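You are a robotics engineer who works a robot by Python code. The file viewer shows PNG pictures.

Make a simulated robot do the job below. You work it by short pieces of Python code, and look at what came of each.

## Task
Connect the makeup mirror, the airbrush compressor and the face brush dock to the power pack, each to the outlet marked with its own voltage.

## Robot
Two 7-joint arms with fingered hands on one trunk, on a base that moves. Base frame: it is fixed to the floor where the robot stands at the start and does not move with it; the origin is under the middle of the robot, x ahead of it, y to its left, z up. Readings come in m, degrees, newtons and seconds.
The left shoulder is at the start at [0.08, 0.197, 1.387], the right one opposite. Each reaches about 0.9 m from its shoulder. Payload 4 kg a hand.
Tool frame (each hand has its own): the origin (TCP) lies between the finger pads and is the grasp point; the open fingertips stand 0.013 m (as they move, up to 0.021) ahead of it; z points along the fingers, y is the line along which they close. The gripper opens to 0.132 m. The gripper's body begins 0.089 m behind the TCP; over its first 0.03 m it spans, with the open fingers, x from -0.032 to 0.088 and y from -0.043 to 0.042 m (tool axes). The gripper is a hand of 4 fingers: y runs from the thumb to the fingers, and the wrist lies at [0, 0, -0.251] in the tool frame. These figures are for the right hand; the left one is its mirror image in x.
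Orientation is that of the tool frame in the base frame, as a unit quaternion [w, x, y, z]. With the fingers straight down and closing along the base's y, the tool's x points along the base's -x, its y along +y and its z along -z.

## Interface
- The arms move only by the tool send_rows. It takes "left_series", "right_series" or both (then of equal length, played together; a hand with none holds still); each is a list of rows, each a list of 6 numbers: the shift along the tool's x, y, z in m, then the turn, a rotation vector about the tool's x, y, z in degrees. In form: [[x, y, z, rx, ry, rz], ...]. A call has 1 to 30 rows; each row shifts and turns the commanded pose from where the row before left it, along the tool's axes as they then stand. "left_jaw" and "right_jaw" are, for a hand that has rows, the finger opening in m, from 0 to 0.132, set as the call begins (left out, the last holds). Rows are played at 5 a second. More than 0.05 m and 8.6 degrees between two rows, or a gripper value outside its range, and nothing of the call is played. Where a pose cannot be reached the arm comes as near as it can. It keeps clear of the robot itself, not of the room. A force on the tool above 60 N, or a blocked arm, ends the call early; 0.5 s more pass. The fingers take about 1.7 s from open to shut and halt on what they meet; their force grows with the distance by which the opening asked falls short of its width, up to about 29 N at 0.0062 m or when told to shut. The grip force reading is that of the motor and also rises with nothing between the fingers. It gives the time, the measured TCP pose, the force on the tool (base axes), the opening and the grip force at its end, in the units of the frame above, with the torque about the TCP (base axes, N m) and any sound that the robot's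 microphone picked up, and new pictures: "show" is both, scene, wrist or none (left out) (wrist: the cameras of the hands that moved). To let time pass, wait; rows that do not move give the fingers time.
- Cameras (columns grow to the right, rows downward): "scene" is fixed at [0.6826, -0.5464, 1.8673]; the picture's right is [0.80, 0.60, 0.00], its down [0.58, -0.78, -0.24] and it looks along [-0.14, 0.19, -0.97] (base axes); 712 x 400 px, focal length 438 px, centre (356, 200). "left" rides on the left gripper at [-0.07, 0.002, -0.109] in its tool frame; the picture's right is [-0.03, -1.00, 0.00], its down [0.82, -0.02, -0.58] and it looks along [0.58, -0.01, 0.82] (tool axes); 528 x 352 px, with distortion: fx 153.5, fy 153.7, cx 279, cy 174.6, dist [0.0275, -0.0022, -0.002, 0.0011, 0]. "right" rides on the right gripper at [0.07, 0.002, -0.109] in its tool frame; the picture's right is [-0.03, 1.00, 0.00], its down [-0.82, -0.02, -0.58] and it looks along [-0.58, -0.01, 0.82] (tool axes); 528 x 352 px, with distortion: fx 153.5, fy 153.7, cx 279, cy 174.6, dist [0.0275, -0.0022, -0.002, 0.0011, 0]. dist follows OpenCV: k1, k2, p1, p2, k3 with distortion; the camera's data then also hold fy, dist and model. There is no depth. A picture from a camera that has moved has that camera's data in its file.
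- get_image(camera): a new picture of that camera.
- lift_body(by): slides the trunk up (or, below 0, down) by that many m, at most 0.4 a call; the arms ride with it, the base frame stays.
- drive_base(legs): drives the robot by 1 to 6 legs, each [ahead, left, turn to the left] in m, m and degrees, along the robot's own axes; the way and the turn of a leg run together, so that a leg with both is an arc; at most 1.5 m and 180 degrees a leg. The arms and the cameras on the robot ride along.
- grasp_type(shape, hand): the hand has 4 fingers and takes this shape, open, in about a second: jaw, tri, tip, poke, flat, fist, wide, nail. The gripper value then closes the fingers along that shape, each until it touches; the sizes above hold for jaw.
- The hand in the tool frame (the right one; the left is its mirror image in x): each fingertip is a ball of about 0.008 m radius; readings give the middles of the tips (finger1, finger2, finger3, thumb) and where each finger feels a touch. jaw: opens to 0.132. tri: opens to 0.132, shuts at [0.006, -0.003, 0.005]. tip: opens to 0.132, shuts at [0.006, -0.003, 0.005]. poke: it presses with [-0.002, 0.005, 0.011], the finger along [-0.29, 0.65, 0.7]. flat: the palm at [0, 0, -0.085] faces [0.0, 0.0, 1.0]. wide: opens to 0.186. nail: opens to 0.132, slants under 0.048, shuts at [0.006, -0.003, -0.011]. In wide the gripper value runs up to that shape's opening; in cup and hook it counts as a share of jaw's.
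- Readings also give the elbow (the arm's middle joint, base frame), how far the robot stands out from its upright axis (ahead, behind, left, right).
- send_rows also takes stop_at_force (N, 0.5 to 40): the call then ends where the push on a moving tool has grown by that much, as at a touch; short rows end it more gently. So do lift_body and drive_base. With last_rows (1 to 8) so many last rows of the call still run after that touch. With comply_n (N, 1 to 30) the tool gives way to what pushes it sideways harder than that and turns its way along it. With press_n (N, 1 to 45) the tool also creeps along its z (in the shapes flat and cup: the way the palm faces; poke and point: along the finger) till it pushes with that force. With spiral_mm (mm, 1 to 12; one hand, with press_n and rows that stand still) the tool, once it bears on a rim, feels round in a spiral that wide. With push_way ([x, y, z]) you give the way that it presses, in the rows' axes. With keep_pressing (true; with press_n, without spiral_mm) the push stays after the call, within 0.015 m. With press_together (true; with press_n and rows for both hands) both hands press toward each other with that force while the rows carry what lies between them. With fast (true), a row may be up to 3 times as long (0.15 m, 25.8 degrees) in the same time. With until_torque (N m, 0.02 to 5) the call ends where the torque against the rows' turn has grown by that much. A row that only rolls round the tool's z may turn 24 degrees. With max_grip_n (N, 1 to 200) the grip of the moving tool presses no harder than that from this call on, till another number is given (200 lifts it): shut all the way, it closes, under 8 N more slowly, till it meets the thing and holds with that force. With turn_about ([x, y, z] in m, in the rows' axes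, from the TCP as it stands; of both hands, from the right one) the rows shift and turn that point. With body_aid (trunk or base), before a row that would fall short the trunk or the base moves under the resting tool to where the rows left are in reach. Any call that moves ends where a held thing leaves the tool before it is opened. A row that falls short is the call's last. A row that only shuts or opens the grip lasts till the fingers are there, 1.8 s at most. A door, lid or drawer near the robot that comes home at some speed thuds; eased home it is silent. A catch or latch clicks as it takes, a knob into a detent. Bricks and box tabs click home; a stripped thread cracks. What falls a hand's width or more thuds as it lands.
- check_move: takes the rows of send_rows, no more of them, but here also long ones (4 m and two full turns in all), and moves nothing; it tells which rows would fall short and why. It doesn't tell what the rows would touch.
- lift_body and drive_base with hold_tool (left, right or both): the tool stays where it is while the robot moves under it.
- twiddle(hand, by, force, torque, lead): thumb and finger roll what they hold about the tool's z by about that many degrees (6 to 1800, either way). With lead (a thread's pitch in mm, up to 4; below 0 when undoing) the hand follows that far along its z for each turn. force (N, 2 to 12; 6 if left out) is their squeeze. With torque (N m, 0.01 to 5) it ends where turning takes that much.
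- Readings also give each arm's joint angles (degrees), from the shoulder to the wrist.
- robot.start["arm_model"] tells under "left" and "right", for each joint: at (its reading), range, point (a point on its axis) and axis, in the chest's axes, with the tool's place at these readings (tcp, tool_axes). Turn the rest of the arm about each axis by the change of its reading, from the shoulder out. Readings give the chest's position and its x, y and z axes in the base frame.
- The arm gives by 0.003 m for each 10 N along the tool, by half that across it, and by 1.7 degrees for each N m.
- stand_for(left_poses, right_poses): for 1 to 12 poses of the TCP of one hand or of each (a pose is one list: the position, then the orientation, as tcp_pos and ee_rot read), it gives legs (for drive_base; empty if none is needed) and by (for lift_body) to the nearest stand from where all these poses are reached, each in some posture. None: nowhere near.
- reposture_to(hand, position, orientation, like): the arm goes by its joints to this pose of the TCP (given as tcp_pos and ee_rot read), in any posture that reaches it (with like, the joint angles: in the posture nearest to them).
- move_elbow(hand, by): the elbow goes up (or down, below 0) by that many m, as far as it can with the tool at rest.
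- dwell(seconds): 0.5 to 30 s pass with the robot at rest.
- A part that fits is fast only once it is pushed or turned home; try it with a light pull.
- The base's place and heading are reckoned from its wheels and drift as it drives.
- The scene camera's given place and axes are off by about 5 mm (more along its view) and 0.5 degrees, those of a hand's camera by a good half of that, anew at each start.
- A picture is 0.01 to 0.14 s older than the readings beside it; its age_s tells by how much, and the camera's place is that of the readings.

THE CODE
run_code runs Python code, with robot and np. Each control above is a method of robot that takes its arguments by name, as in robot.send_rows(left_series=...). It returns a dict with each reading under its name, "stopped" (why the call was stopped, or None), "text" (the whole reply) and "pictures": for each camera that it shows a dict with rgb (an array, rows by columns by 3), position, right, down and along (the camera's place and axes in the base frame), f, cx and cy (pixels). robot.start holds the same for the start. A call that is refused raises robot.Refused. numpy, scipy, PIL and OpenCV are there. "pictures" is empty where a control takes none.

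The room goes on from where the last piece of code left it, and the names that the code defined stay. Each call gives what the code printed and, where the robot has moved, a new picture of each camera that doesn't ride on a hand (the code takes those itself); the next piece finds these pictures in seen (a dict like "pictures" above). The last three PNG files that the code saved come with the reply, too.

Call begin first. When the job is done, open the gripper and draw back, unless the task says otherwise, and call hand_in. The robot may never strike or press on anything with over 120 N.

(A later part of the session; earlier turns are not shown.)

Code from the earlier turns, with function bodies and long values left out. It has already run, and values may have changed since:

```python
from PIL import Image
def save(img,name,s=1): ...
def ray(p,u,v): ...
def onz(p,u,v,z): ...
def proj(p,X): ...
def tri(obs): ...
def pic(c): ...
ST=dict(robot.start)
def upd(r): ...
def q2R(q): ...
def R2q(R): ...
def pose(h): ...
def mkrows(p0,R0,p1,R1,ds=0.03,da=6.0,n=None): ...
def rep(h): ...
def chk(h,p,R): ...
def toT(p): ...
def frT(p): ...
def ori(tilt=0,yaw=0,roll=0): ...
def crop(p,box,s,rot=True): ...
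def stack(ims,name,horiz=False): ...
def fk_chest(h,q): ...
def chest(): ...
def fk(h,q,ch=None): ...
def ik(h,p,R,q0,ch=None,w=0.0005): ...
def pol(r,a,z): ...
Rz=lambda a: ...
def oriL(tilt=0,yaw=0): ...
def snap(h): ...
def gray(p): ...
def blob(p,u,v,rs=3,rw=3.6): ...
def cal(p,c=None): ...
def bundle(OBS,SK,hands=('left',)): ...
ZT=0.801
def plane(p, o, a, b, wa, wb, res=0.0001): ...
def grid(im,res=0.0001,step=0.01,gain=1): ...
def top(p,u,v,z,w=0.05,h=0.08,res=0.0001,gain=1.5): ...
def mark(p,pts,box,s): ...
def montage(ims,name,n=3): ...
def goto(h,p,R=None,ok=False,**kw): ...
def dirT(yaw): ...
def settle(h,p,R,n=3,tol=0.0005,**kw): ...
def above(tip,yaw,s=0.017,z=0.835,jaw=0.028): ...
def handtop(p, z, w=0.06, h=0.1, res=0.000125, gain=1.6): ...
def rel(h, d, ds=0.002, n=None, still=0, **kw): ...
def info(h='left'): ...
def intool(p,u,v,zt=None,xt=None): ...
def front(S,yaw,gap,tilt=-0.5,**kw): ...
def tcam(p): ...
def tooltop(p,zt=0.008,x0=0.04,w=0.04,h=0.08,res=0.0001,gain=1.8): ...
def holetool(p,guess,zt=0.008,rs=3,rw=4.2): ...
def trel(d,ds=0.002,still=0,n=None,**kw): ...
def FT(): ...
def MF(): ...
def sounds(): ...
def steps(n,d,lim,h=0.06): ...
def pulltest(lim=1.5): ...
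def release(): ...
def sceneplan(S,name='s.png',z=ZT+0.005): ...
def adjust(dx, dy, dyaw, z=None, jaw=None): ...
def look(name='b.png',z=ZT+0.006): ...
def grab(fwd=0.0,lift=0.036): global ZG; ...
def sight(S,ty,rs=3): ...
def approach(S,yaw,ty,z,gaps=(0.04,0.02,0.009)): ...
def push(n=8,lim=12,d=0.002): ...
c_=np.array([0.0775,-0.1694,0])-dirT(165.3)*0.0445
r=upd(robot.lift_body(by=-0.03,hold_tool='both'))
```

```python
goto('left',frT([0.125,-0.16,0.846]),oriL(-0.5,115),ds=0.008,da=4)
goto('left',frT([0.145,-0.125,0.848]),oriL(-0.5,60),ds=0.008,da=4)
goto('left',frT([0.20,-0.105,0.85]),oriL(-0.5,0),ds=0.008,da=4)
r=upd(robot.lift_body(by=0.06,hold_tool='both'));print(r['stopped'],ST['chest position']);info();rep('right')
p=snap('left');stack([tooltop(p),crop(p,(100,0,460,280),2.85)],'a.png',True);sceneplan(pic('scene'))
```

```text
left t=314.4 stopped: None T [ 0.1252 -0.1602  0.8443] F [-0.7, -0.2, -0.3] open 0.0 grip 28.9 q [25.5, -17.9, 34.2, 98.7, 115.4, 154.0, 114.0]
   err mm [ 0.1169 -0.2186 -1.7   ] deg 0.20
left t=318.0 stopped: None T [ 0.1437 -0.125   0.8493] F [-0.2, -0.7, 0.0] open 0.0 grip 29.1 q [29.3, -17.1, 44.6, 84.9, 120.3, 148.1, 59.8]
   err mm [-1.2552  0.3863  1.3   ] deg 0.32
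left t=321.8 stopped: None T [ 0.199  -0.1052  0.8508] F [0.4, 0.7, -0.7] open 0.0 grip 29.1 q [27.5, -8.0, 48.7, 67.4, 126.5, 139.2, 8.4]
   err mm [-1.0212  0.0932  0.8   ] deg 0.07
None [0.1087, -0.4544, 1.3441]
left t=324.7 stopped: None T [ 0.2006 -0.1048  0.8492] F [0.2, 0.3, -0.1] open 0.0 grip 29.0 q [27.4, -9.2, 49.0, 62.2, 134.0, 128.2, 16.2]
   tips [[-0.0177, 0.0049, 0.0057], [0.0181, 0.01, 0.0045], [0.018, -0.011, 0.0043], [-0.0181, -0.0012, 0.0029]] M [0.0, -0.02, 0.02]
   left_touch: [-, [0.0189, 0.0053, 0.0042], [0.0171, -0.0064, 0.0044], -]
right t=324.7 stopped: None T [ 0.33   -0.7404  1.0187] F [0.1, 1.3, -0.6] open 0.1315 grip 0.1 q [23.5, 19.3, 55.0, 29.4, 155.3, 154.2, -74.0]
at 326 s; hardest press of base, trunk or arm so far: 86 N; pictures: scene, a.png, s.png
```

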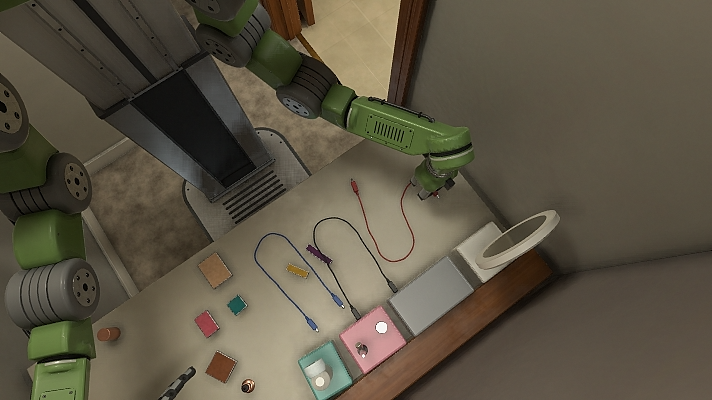

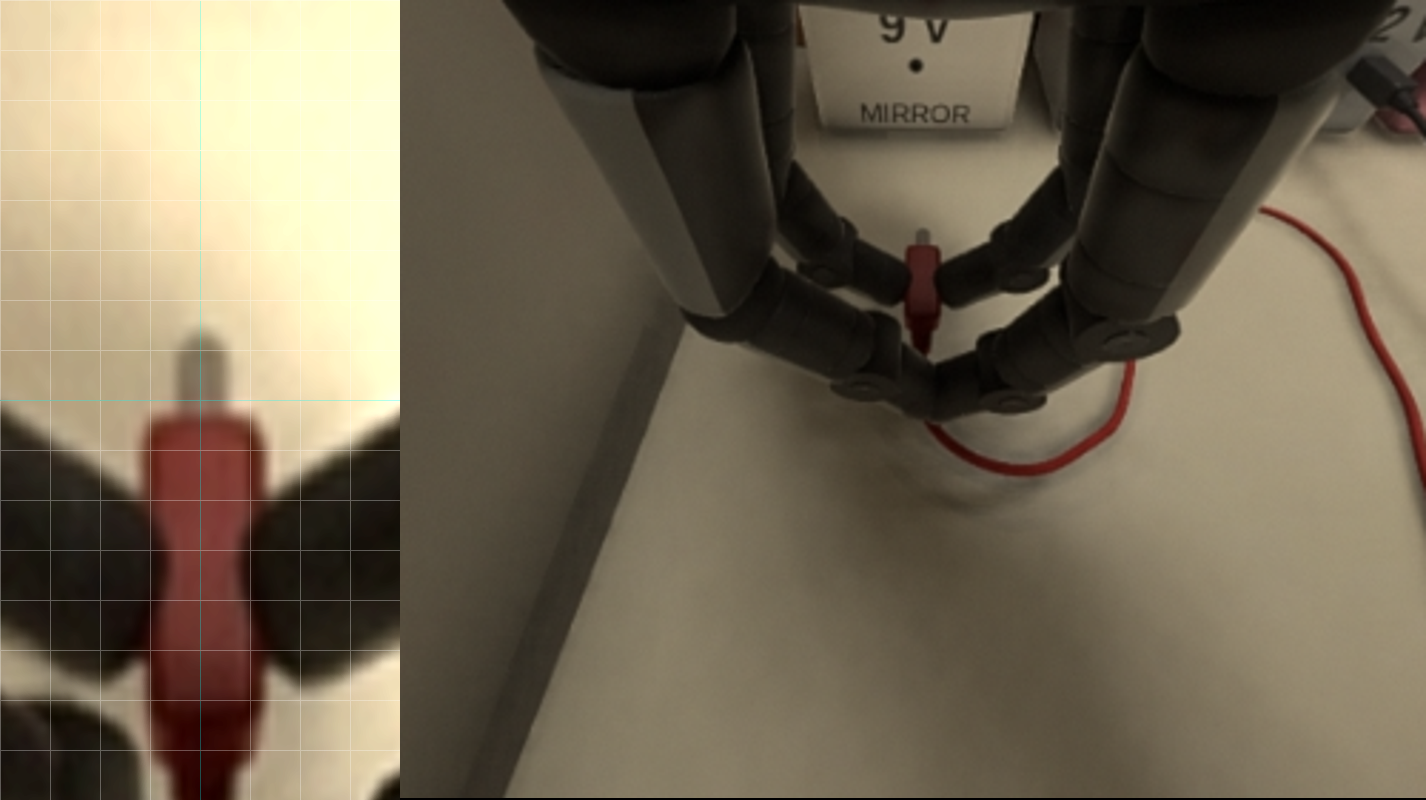

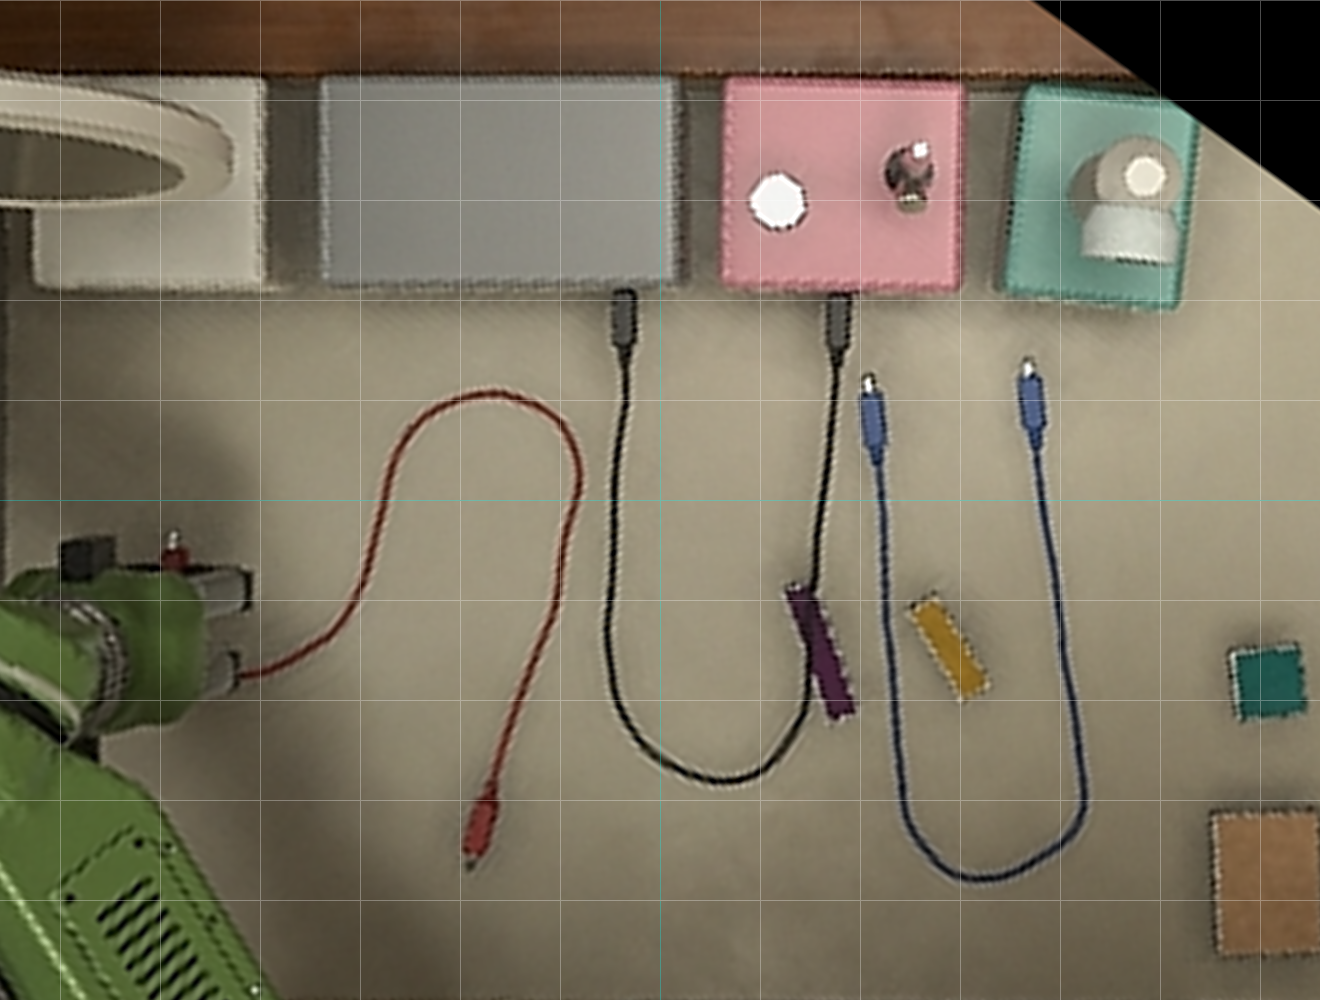

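```python
S_,hT=approach(frT([0.358,-0.0985,0.8435]),0,0.0003,0.8515,gaps=(0.06,0.035,0.016))
crop(snap('right'),(200,120,330,240),8).save('b.png')
```

```text
left t=332.9 stopped: None T [ 0.2544 -0.0982  0.85  ] F [-0.2, -1.0, 0.1] open 0.0 grip 28.8 q [24.9, 4.1, 42.1, 53.6, 136.3, 124.5, 21.0]
   err [-1.1352  0.0253 -1.5   ] [ 0.0441 -0.0293  0.0644]
tcp [ 0.2544 -0.0982  0.85  ] hole in tool [0.1044 0.0005 0.008 ] -> [ 0.3587 -0.0985  0.8411] lateral err mm 0.18
left t=336.8 stopped: None T [ 0.2817 -0.0973  0.8523] F [0.7, -0.4, -1.0] open 0.0 grip 28.4 q [23.7, 11.2, 37.8, 49.0, 137.8, 121.9, 23.7]
   err [0.4025 0.9769 0.8   ] [ 0.0441 -0.0293  0.0644]
tcp [ 0.2817 -0.0973  0.8523] hole in tool [0.0768 0.0022 0.008 ] -> [ 0.3584 -0.0993  0.8437] lateral err mm 1.85
left t=340.3 stopped: None T [ 0.2999 -0.0994  0.8526] F [-0.2, 0.8, 0.3] open 0.0 grip 29.1 q [22.6, 16.2, 34.6, 46.0, 138.9, 120.0, 25.9]
   err [-0.1064 -0.3902  1.1   ] [ 0.0436 -0.0294 -0.0489]
tcp [ 0.2999 -0.0994  0.8526] hole in tool [0.0554 0.0001 0.008 ] -> [ 0.3552 -0.0995  0.8441] lateral err mm -0.20
at 342 s; hardest press of base, trunk or arm so far: 86 N; pictures: scene, a.png, b.png
```

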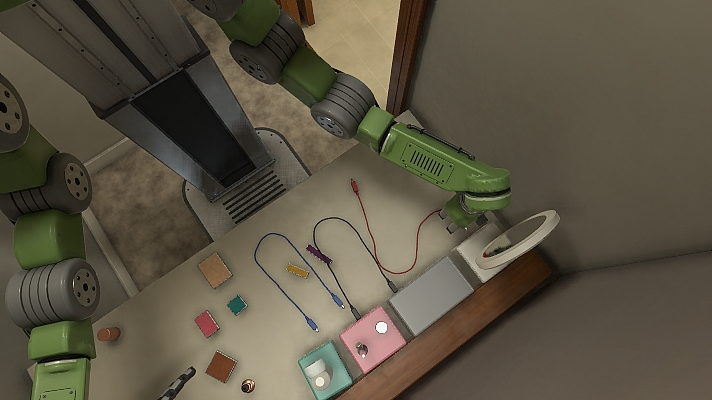

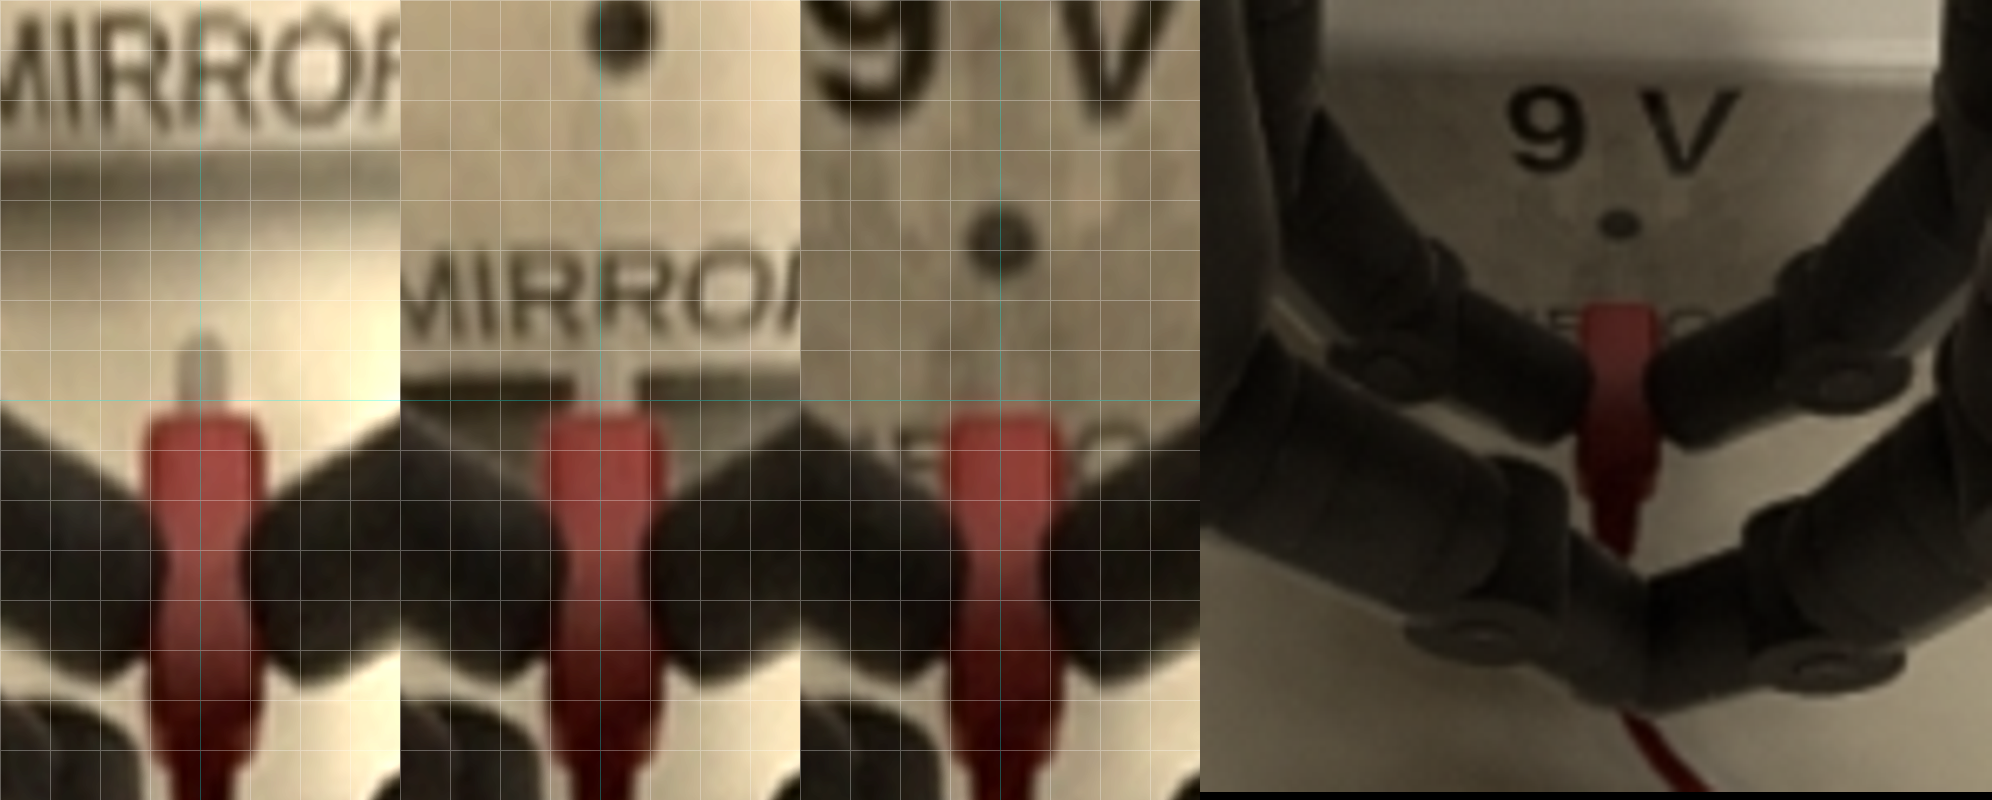

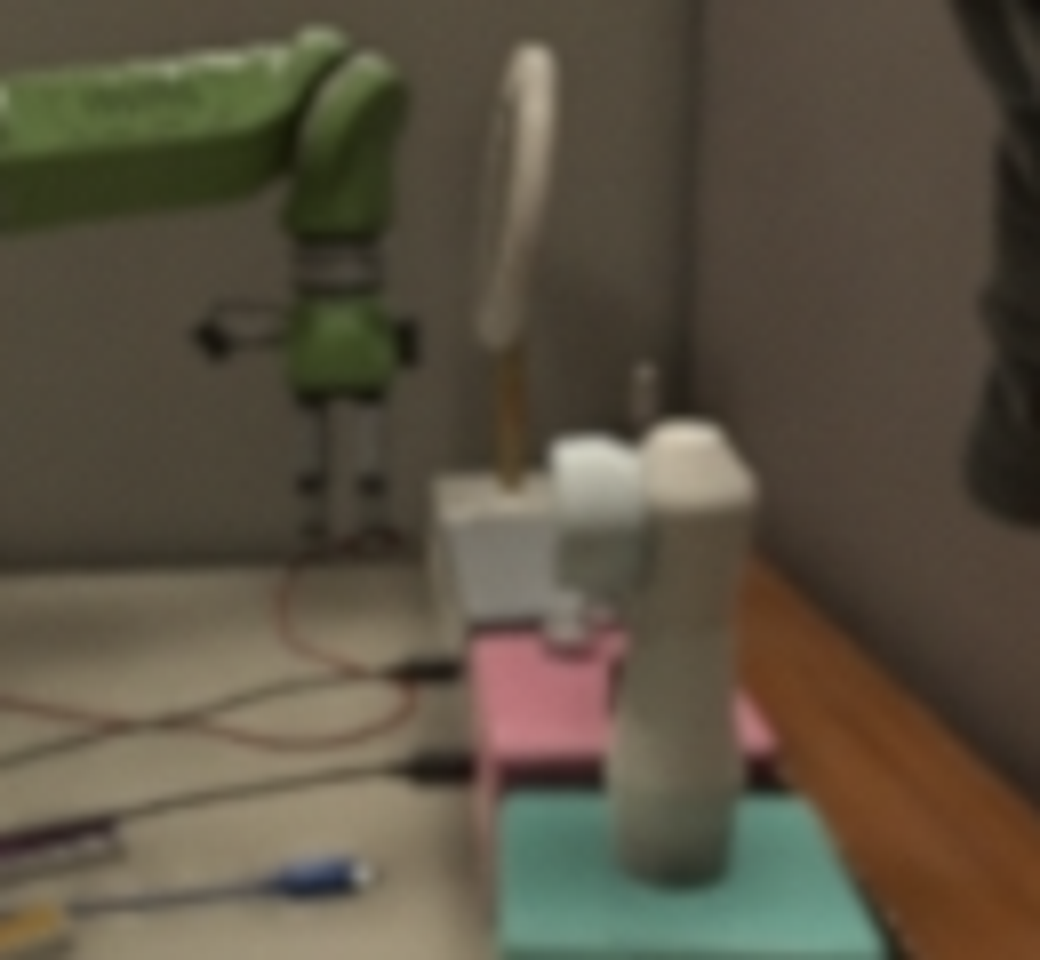

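```python
trel([0.008,0,0.003],ds=0.001,still=3);f,hT=sight(frT([0.3585,-0.0992,0.841]),0.0003,rs=2)
trel([0.001,float(hT[1]-0.0003),0],still=3)
steps(5,[0.0018,0,0],1.5)
```

```text
tcp [ 0.3076 -0.099   0.8491] hole in tool [0.0516 0.0004 0.008 ] -> [ 0.3592 -0.0994  0.8407] lateral err mm 0.14
[ 0.3106 -0.1009  0.8501] [-0.3058 -0.1275 -0.28  ] [0.0, -0.03, -0.03] [] None
[ 0.3114 -0.0987  0.8516] [ 0.0897 -0.1186  0.    ] [0.01, 0.0, 0.01] [] None
[ 0.315  -0.0994  0.849 ] [ 0.3331 -0.1259  0.1   ] [-0.02, 0.0, 0.0] [] None
[ 0.3155 -0.0991  0.8492] [-0.2151 -0.1829  0.07  ] [0.03, 0.0, 0.03] [] None
[ 0.3182 -0.0984  0.8492] [-2.4681  0.4823 -1.58  ] [0.03, 0.11, -0.03] [] None
at 360 s; hardest press of base, trunk or arm so far: 86 N; pictures: scene, a.png
```

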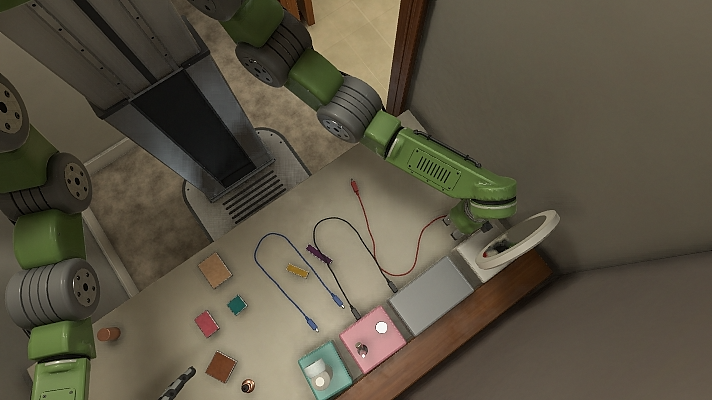

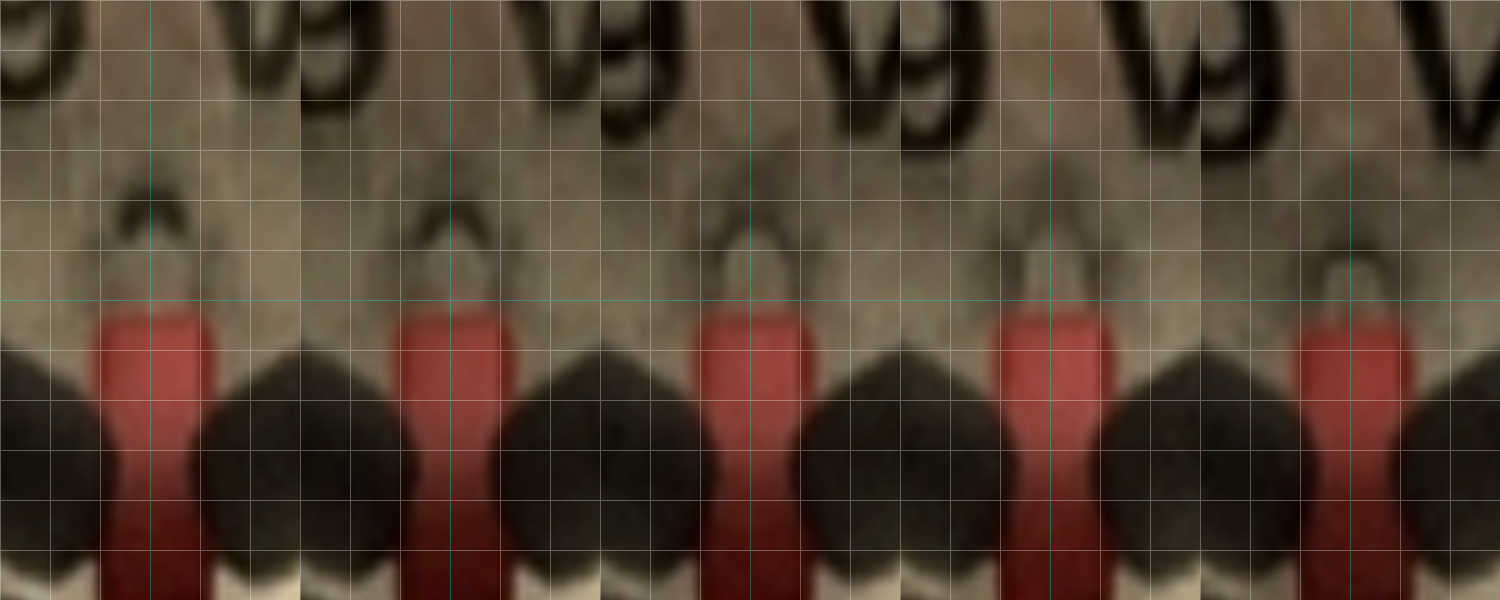

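```python
trel([0,0,0.0007],still=4);print(toT(pose('left')[0]),MF())
push()
```

```text
[ 0.3181 -0.0991  0.8485] [-2.2195  0.5919 -0.58  ]
[ 0.3182 -0.0998  0.8491] [-3.9484  0.6566 -0.81  ] [0.01, 0.06, 0.05] [] None
[ 0.3193 -0.1012  0.8495] [-5.8082  0.4705 -0.63  ] [0.06, 0.04, 0.03] [] None
[ 0.3213 -0.1007  0.8472] [-9.2196  0.3525 -0.04  ] [0.03, 0.08, 0.05] [] None
[ 0.3238 -0.0993  0.8479] [-8.2782  0.6588  0.15  ] [0.03, 0.05, 0.0] [] None
[ 0.3257 -0.0995  0.8475] [-11.9284   0.2665   1.95  ] [0.02, 0.02, 0.05] ['heard: snap'] None
at 369 s; hardest press of base, trunk or arm so far: 86 N; pictures: scene, a.png
```

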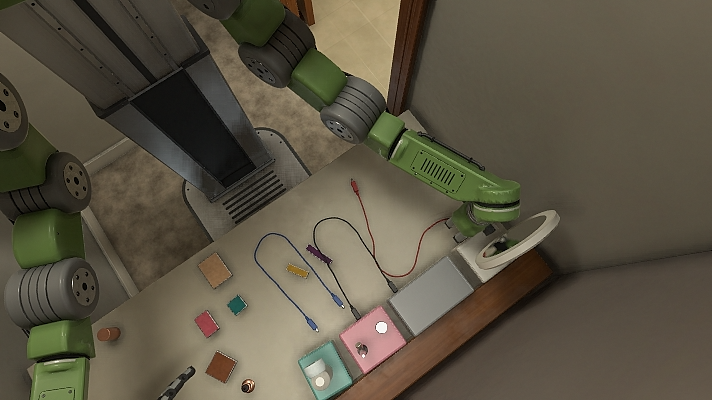

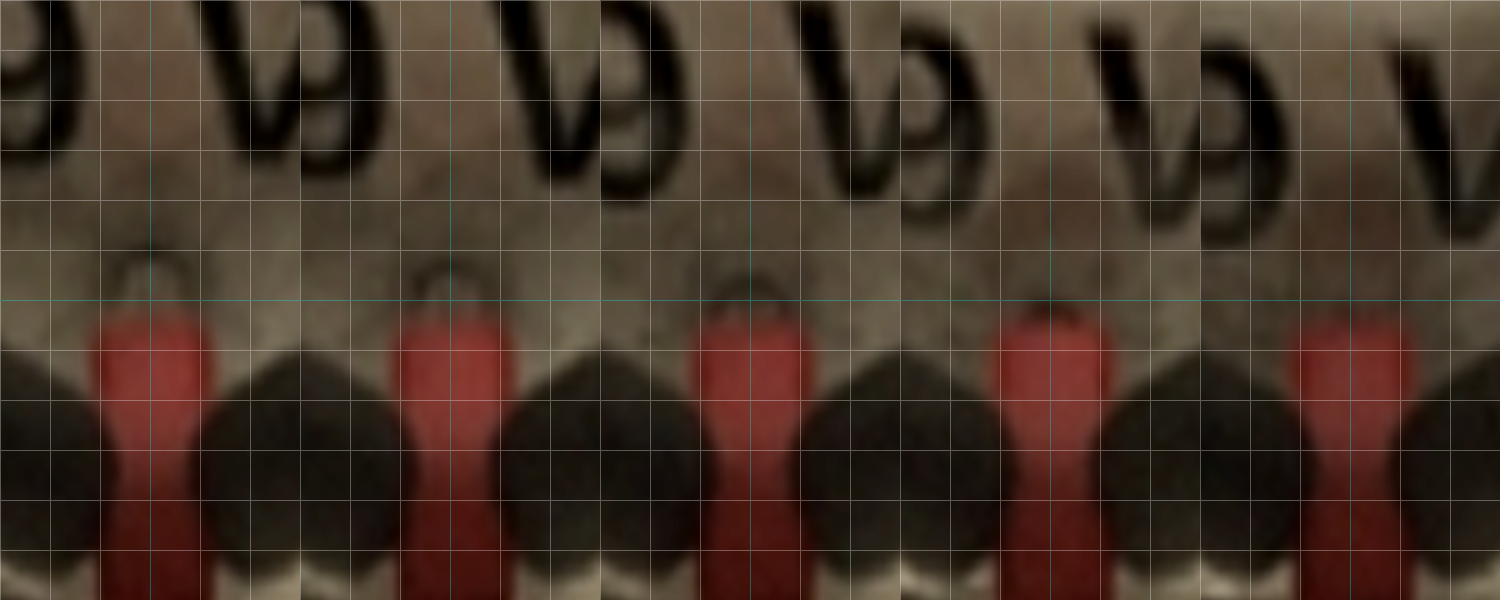

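```python
push(1,d=0.0012);a=Image.open('a.png').copy()
pulltest();stack([a,Image.open('a.png')],'b.png',True)
```

```text
[ 0.3259 -0.099   0.8501] [-12.8958   0.4762   2.08  ] [-0.01, 0.03, 0.02] [] None
[ 0.3256 -0.099   0.8501] [-8.641   0.3456  1.72  ] []
[ 0.3253 -0.0988  0.8503] [-3.1659 -0.3659  0.03  ] []
[ 0.3247 -0.0998  0.8496] [-0.4208  0.1717 -0.61  ] []
[ 0.3244 -0.0997  0.8496] [ 2.3261 -0.4641 -0.74  ] []
at 376 s; hardest press of base, trunk or arm so far: 86 N; pictures: scene, a.png, b.png
```

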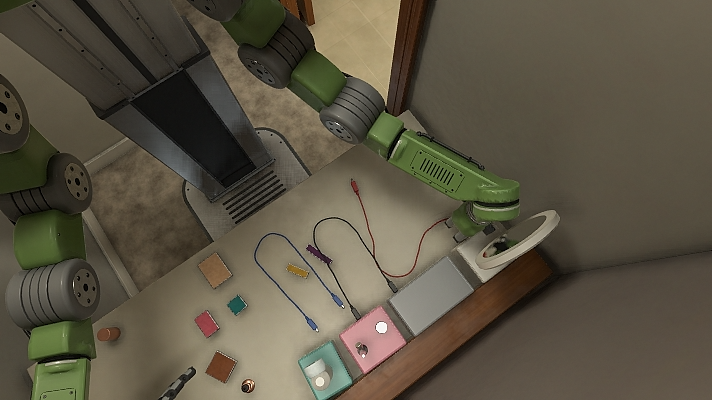

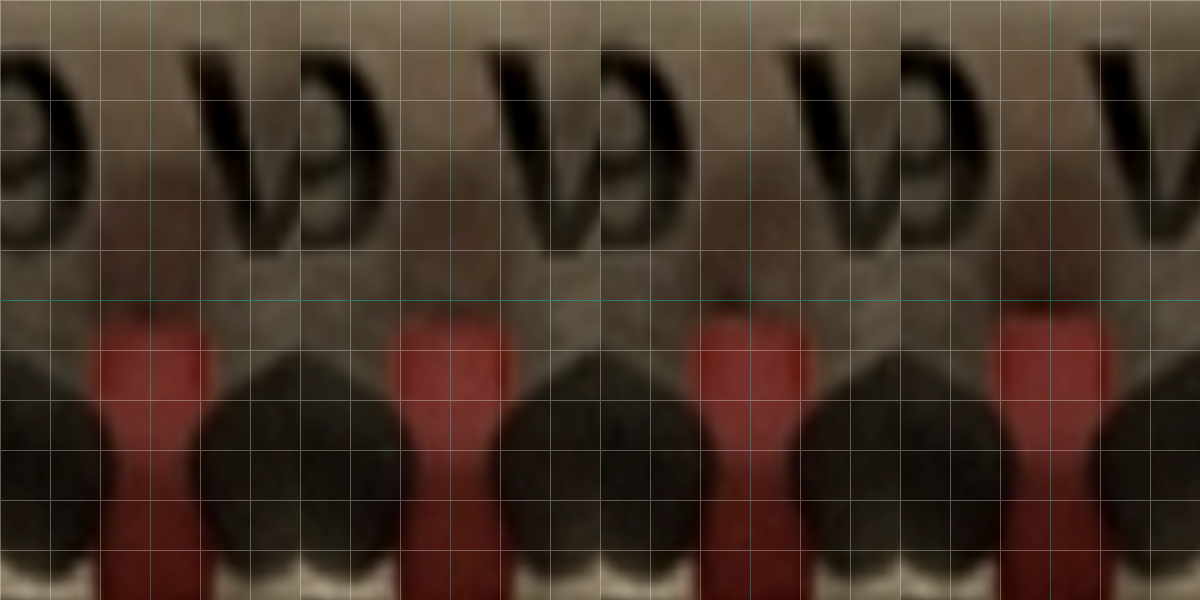

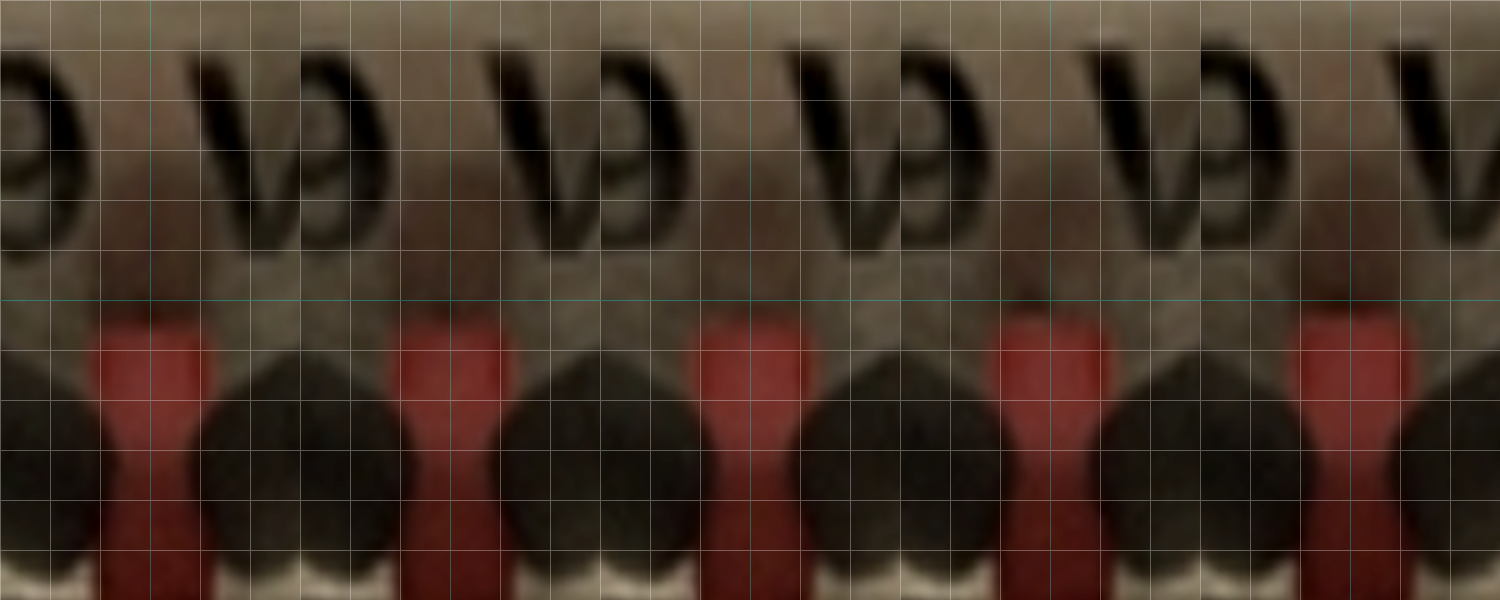

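```python
release()
goto('left',frT([0.22,-0.15,0.88]),oriL(0,0),ds=0.015)
r=upd(robot.lift_body(by=0.05,hold_tool='both'));print(r['stopped'],ST['chest position']);rep('right')
goto('left',frT([0.16,-0.24,0.87]),oriL(0,0),jaw=0.10,ds=0.015);p=snap('left')
stack([top(p,0.095,-0.24,ZT+0.006,w=0.06,res=0.000125),crop(p,(60,0,500,280),2.28)],'b.png',True)
sceneplan(pic('scene'))
```

```text
[ 0.7261 -0.0758 -0.1   ] [] 0.0253
None [ 0.3107 -0.3217  0.2   ] []
None [ 0.6678  0.2098 -0.4   ] []
left t=382.8 stopped: None T [ 0.2205 -0.1519  0.8789] F [0.3, 0.5, 0.6] open 0.0253 grip 0.1 q [20.5, -10.2, 52.7, 63.9, 129.4, 135.5, 18.4]
   err mm [-0.1119 -1.9809 -1.1   ] deg 0.45
None [0.11, -0.4548, 1.3789]
right t=384.5 stopped: None T [ 0.3301 -0.7397  1.0197] F [-0.3, 0.1, -0.7] open 0.1315 grip 0.0 q [23.5, 18.9, 51.5, 29.0, 161.0, 145.9, -70.2]
left t=386.6 stopped: None T [ 0.1615 -0.2397  0.8715] F [-0.2, -0.2, -0.6] open 0.1005 grip 0.0 q [9.6, -28.7, 54.2, 74.5, 136.0, 124.7, 35.6]
   err mm [ 1.5078 -0.2057  1.5   ] deg 0.65
at 387 s; hardest press of base, trunk or arm so far: 86 N; pictures: scene, a.png, b.png, s.png
```

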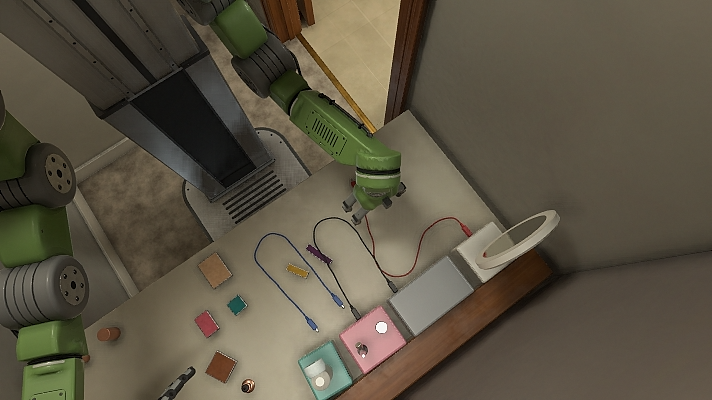

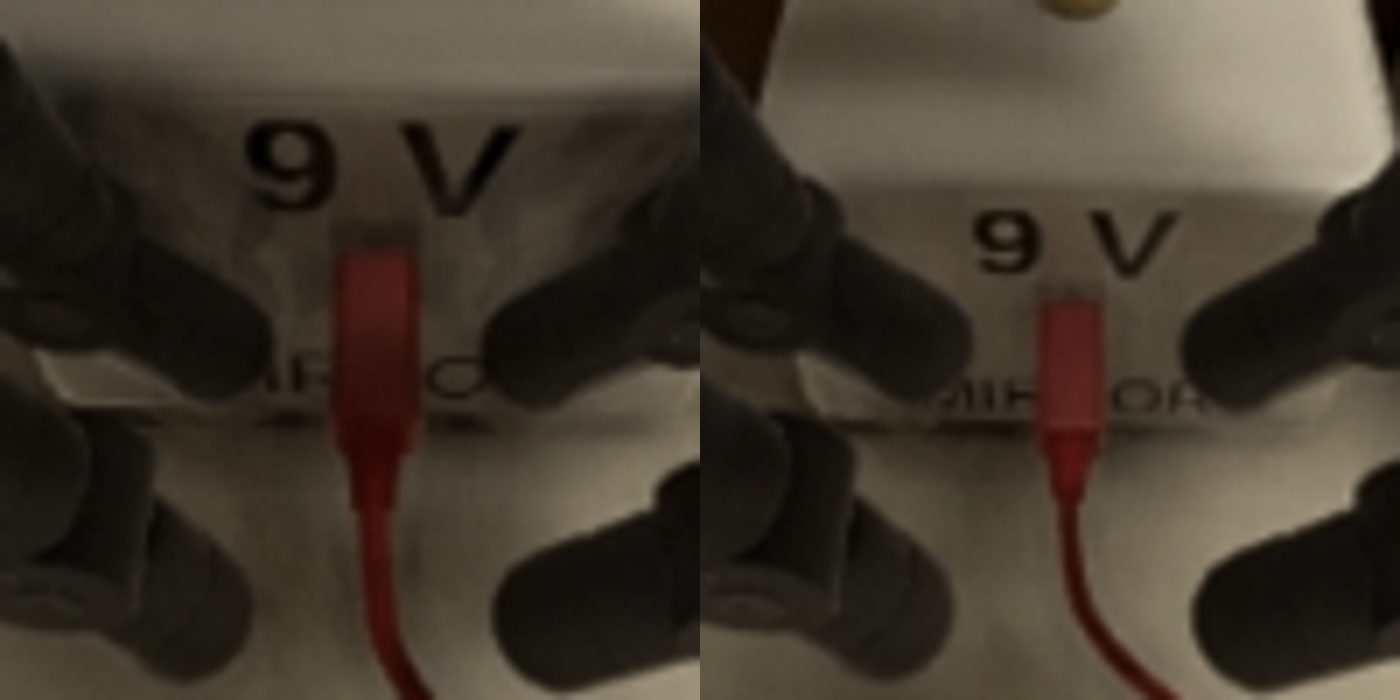

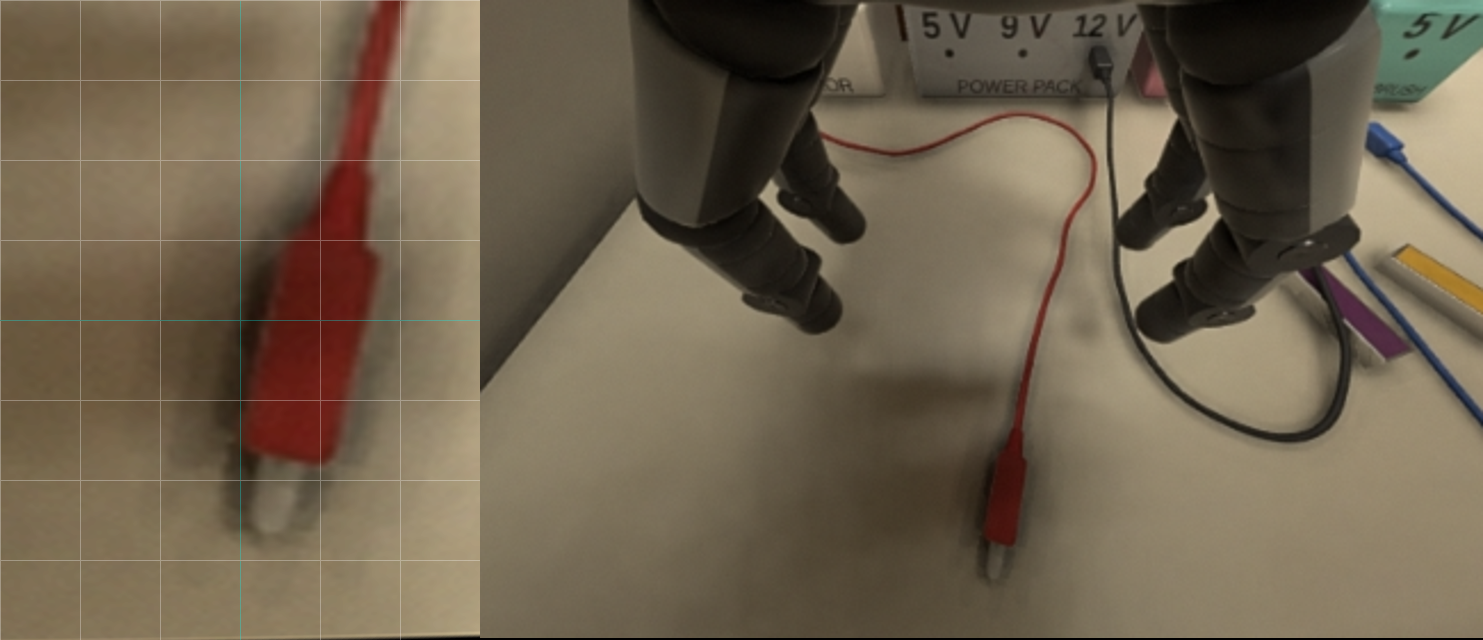

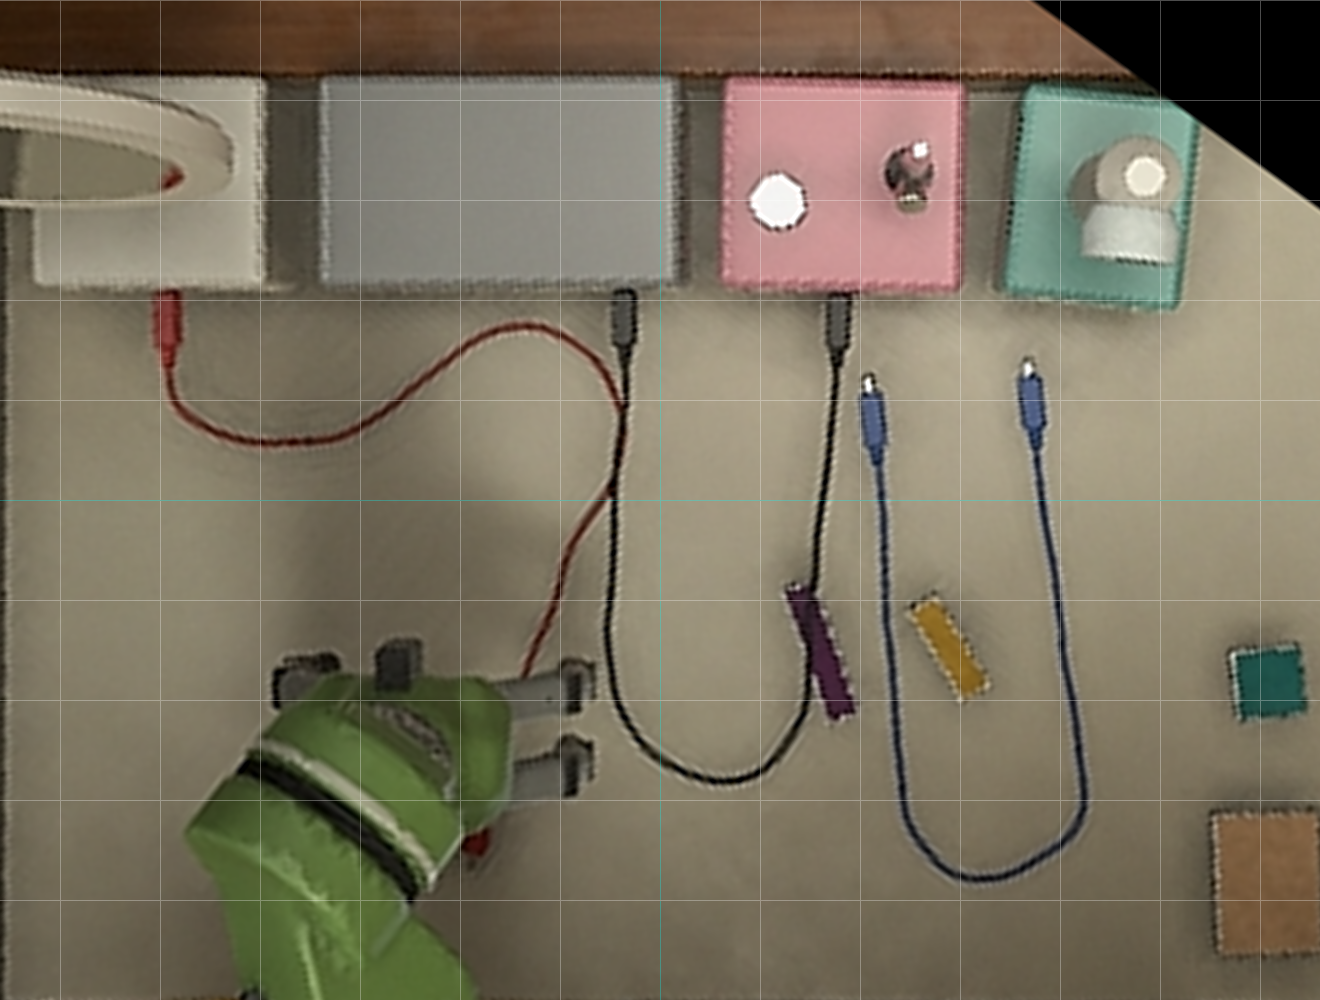

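```python
print(toT(ST['left_elbow']))
r=upd(robot.move_elbow(hand='left',by=-0.03));print(r['stopped'],toT(ST['left_elbow']));rep('left')
goto('left',frT([0.15,-0.245,0.855]),oriL(0,-70),jaw=0.022,ds=0.01)
goto('left',frT([0.135,-0.25,0.845]),oriL(0,-140),ds=0.01)
c_=np.array([0.0681,-0.2435,0])-dirT(167.2)*0.0465
print(chk('left',frT([c_[0],c_[1],0.828]),oriL(-0.5,167.2)))
```

```text
[-0.1399 -0.2967  1.1052]
None [-0.1382 -0.2946  1.0875]
left t=387.5 stopped: None T [ 0.1615 -0.2396  0.8718] F [0.7, -0.3, 0.6] open 0.1005 grip 0.0 q [9.7, -27.3, 51.9, 78.9, 132.7, 130.1, 32.1]
left t=390.5 stopped: None T [ 0.1476 -0.2454  0.8528] F [-0.7, 0.4, 0.3] open 0.0223 grip 0.0 q [9.1, -33.0, 57.4, 74.2, 137.6, 122.4, -31.7]
   err mm [-2.3532  0.3667 -2.2   ] deg 0.32
left t=393.5 stopped: None T [ 0.1365 -0.25    0.8469] F [-0.1, -0.3, 1.3] open 0.0222 grip 0.1 q [9.1, -39.1, 64.3, 70.0, 141.0, 117.1, -98.9]
   err mm [ 1.4558 -0.4598  1.9   ] deg 0.33
every row is in reach
left fingertips at the last pose, as now bent (base frame): [[0.545, -0.321, 0.822], [0.514, -0.303, 0.821], [0.496, -0.334, 0.821], [0.527, -0.353, 0.822]]
at 394 s; hardest press of base, trunk or arm so far: 86 N; pictures: scene
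```

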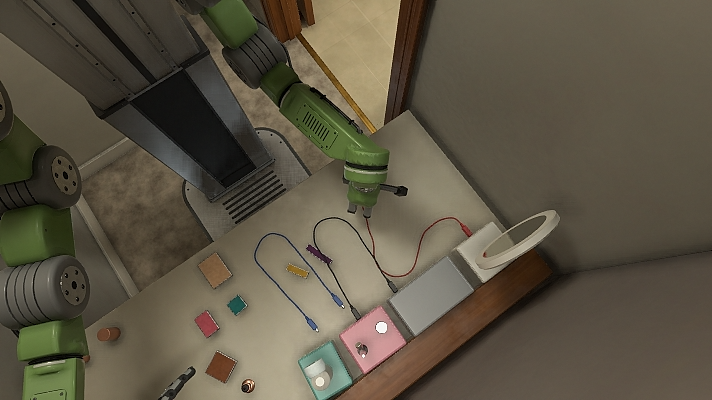

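```python
for i in range(2):
    r=upd(robot.move_elbow(hand='left',by=-0.05));print(r['stopped'],toT(ST['left_elbow']),ST['chest position']);rep('left')
    if ST['left_joint angles'][1]>-22: break
print(r['text'][-300:])
```

```text
None [-0.1676 -0.2976  1.1073] [0.1074, -0.4544, 1.3737]
left t=394.6 stopped: None T [ 0.1364 -0.25    0.8469] F [0.6, 0.4, 0.5] open 0.0222 grip 0.1 q [9.1, -39.1, 64.3, 70.0, 141.0, 117.1, -98.8]
None [-0.1676 -0.2976  1.1073] [0.1074, -0.4544, 1.3737]
left t=395.5 stopped: None T [ 0.1364 -0.25    0.8468] F [-0.3, 0.1, -0.4] open 0.0222 grip 0.1 q [9.1, -39.1, 64.3, 70.0, 141.0, 117.1, -98.8]
): [-0.783, 0.057]
robot x, y, heading: [0.1032, -0.4505, -16.9]
stands out: [0.655, 0.275, 0.315, 0.473]
chest position: [0.1074, -0.4544, 1.3737]
chest axes: [[0.957, -0.2902, -0.002], [0.2902, 0.957, 0.0005], [0.0018, -0.0011, 1.0]]
hardest press of base, trunk or arm so far: 86 N
stops so far: 2
at 396 s; hardest press of base, trunk or arm so far: 86 N; pictures: scene
```

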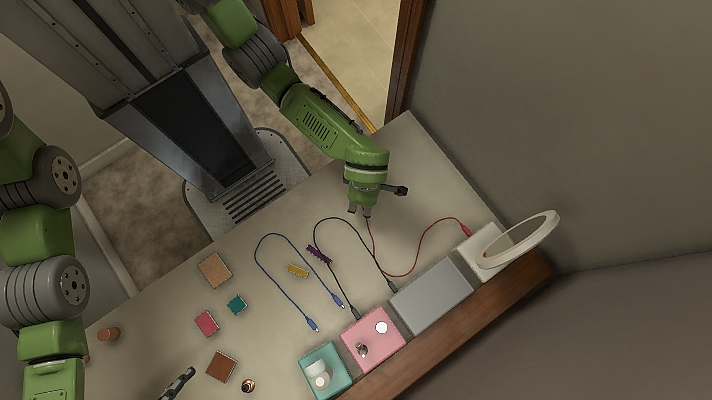

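```python
goto('left',frT([0.20,-0.25,0.895]),oriL(0,-140),ds=0.01)
pL,RL=pose('left');q0=np.array(ST['left_joint angles']);q0[2]=12;q0[1]=0;q0[3]=100
q,e,a,pts=ik('left',pL,RL,q0);print(q.round(1),e,a,toT(pts[3]))
qs=np.array(ST['left_joint angles'])
for t in np.linspace(0,1,5): print(toT(fk('left',qs+(q-qs)*t)[0]))
r=upd(robot.reposture_to(hand='left',position=[float(x) for x in pL],orientation=R2q(RL),like=[float(x) for x in q]));rep('left');print(toT(ST['left_elbow']))
```

```text
left t=398.1 stopped: None T [ 0.2001 -0.2481  0.8928] F [0.0, -0.1, 0.3] open 0.0222 grip 0.0 q [7.4, -27.5, 67.8, 60.0, 136.8, 124.2, -101.6]
   err mm [ 0.645   1.8251 -2.2   ] deg 0.57
[   6.6   -6.9   24.    95.9  120.8  146.7 -116.7] 4.817717680752715e-07 0.0001876428852231727 [-0.0952 -0.285   1.0604]
[ 0.2044 -0.2439  0.8889]
[ 0.2039 -0.2431  0.8862]
[ 0.2029 -0.2435  0.8859]
[ 0.2016 -0.2452  0.8881]
[ 0.2001 -0.2481  0.8928]
left t=399.6 stopped: None T [ 0.2007 -0.2465  0.8919] F [0.2, -0.8, -1.2] open 0.0222 grip 0.0 q [7.6, -27.1, 67.6, 60.9, 135.6, 126.1, -103.0]
[-0.1053 -0.2912  1.1187]
at 400 s; hardest press of base, trunk or arm so far: 86 N; pictures: scene
```

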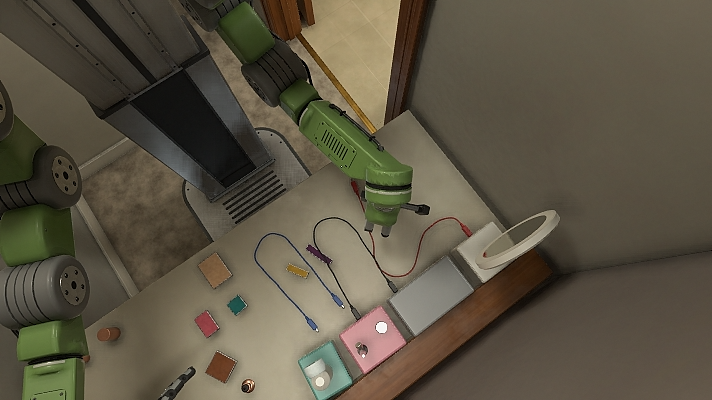

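```python
for i in range(3):
    r=upd(robot.move_elbow(hand='left',by=-0.05));print(r['stopped'],toT(ST['left_elbow']),ST['chest position']);rep('left')
    if ST['left_joint angles'][2]<25: break
print(r['text'][:200])
```

```text
None [-0.1063 -0.2928  1.1219] [0.1093, -0.4547, 1.3724]
left t=400.5 stopped: None T [ 0.2007 -0.2465  0.8918] F [0.1, 0.8, 0.5] open 0.0222 grip 0.1 q [7.6, -27.1, 67.6, 60.8, 135.5, 126.1, -102.9]
None [-0.1063 -0.2928  1.1219] [0.1093, -0.4547, 1.3724]
left t=401.5 stopped: None T [ 0.2007 -0.2465  0.8918] F [0.2, 0.8, -0.1] open 0.0222 grip 0.0 q [7.6, -27.1, 67.6, 60.8, 135.5, 126.1, -103.0]
None [-0.1063 -0.2928  1.1219] [0.1093, -0.4547, 1.3724]
left t=402.5 stopped: None T [ 0.2007 -0.2465  0.8918] F [-0.7, -1.0, 0.3] open 0.0222 grip 0.0 q [7.6, -27.1, 67.6, 60.8, 135.5, 126.1, -102.9]
clock: 402.5
left_tcp_pos: [0.606, -0.3476, 0.8918]
left_ee_rot: [0.002, -0.193, 0.981, -0.002]
left_wrist_force: [-0.7, -1.0, 0.3]
left_moment: [0.01, 0.0, 0.04]
left_opening: 0.0222
left_grip_force:
at 403 s; hardest press of base, trunk or arm so far: 86 N; pictures: scene
```

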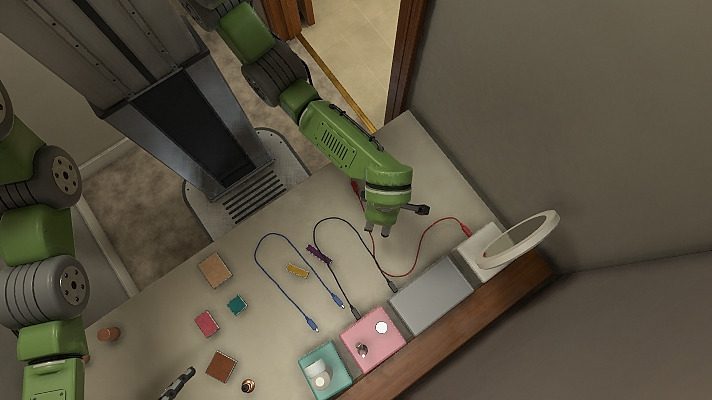

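```python
r=upd(robot.drive_base(legs=[[-0.10,0.03,0]]));print(r['stopped'],toT(ST['robot x, y, heading'][:2]+[0]),ST['robot x, y, heading']);rep('left');rep('right')
assert not r['stopped']
goto('left',frT([c_[0],c_[1],0.85]),oriL(-0.5,167.2),ds=0.01,da=5)
goto('left',frT([c_[0],c_[1],0.828]),oriL(-0.5,167.2),ds=0.004)
look()
```

```text
None [-0.3493 -0.4666  0.    ] [0.0153, -0.3927, -16.7]
left t=404.4 stopped: None T [ 0.0986 -0.2182  0.8939] F [0.4, -0.1, -0.5] open 0.0222 grip 0.0 q [7.6, -26.8, 67.5, 60.7, 135.6, 126.1, -102.9]
right t=404.4 stopped: None T [ 0.2259 -0.7111  1.0202] F [0.0, 0.4, -0.1] open 0.1315 grip 0.1 q [23.5, 18.8, 55.5, 24.2, 161.9, 144.5, -69.6]
left t=406.9 stopped: None T [ 0.1155 -0.256   0.8496] F [-0.1, -0.3, -0.2] open 0.0222 grip 0.1 q [1.7, -22.9, 64.2, 51.8, 142.6, 113.5, -142.4]
   err mm [ 1.3598 -2.6942 -0.4   ] deg 0.51
left t=408.4 stopped: None T [ 0.1128 -0.2543  0.8271] F [0.3, 0.6, 0.1] open 0.0222 grip 0.1 q [2.4, -21.9, 60.6, 51.4, 145.3, 109.0, -140.6]
   err mm [-0.7402 -0.2942 -0.9   ] deg 0.28
at 408 s; hardest press of base, trunk or arm so far: 86 N; pictures: scene, b.png
```

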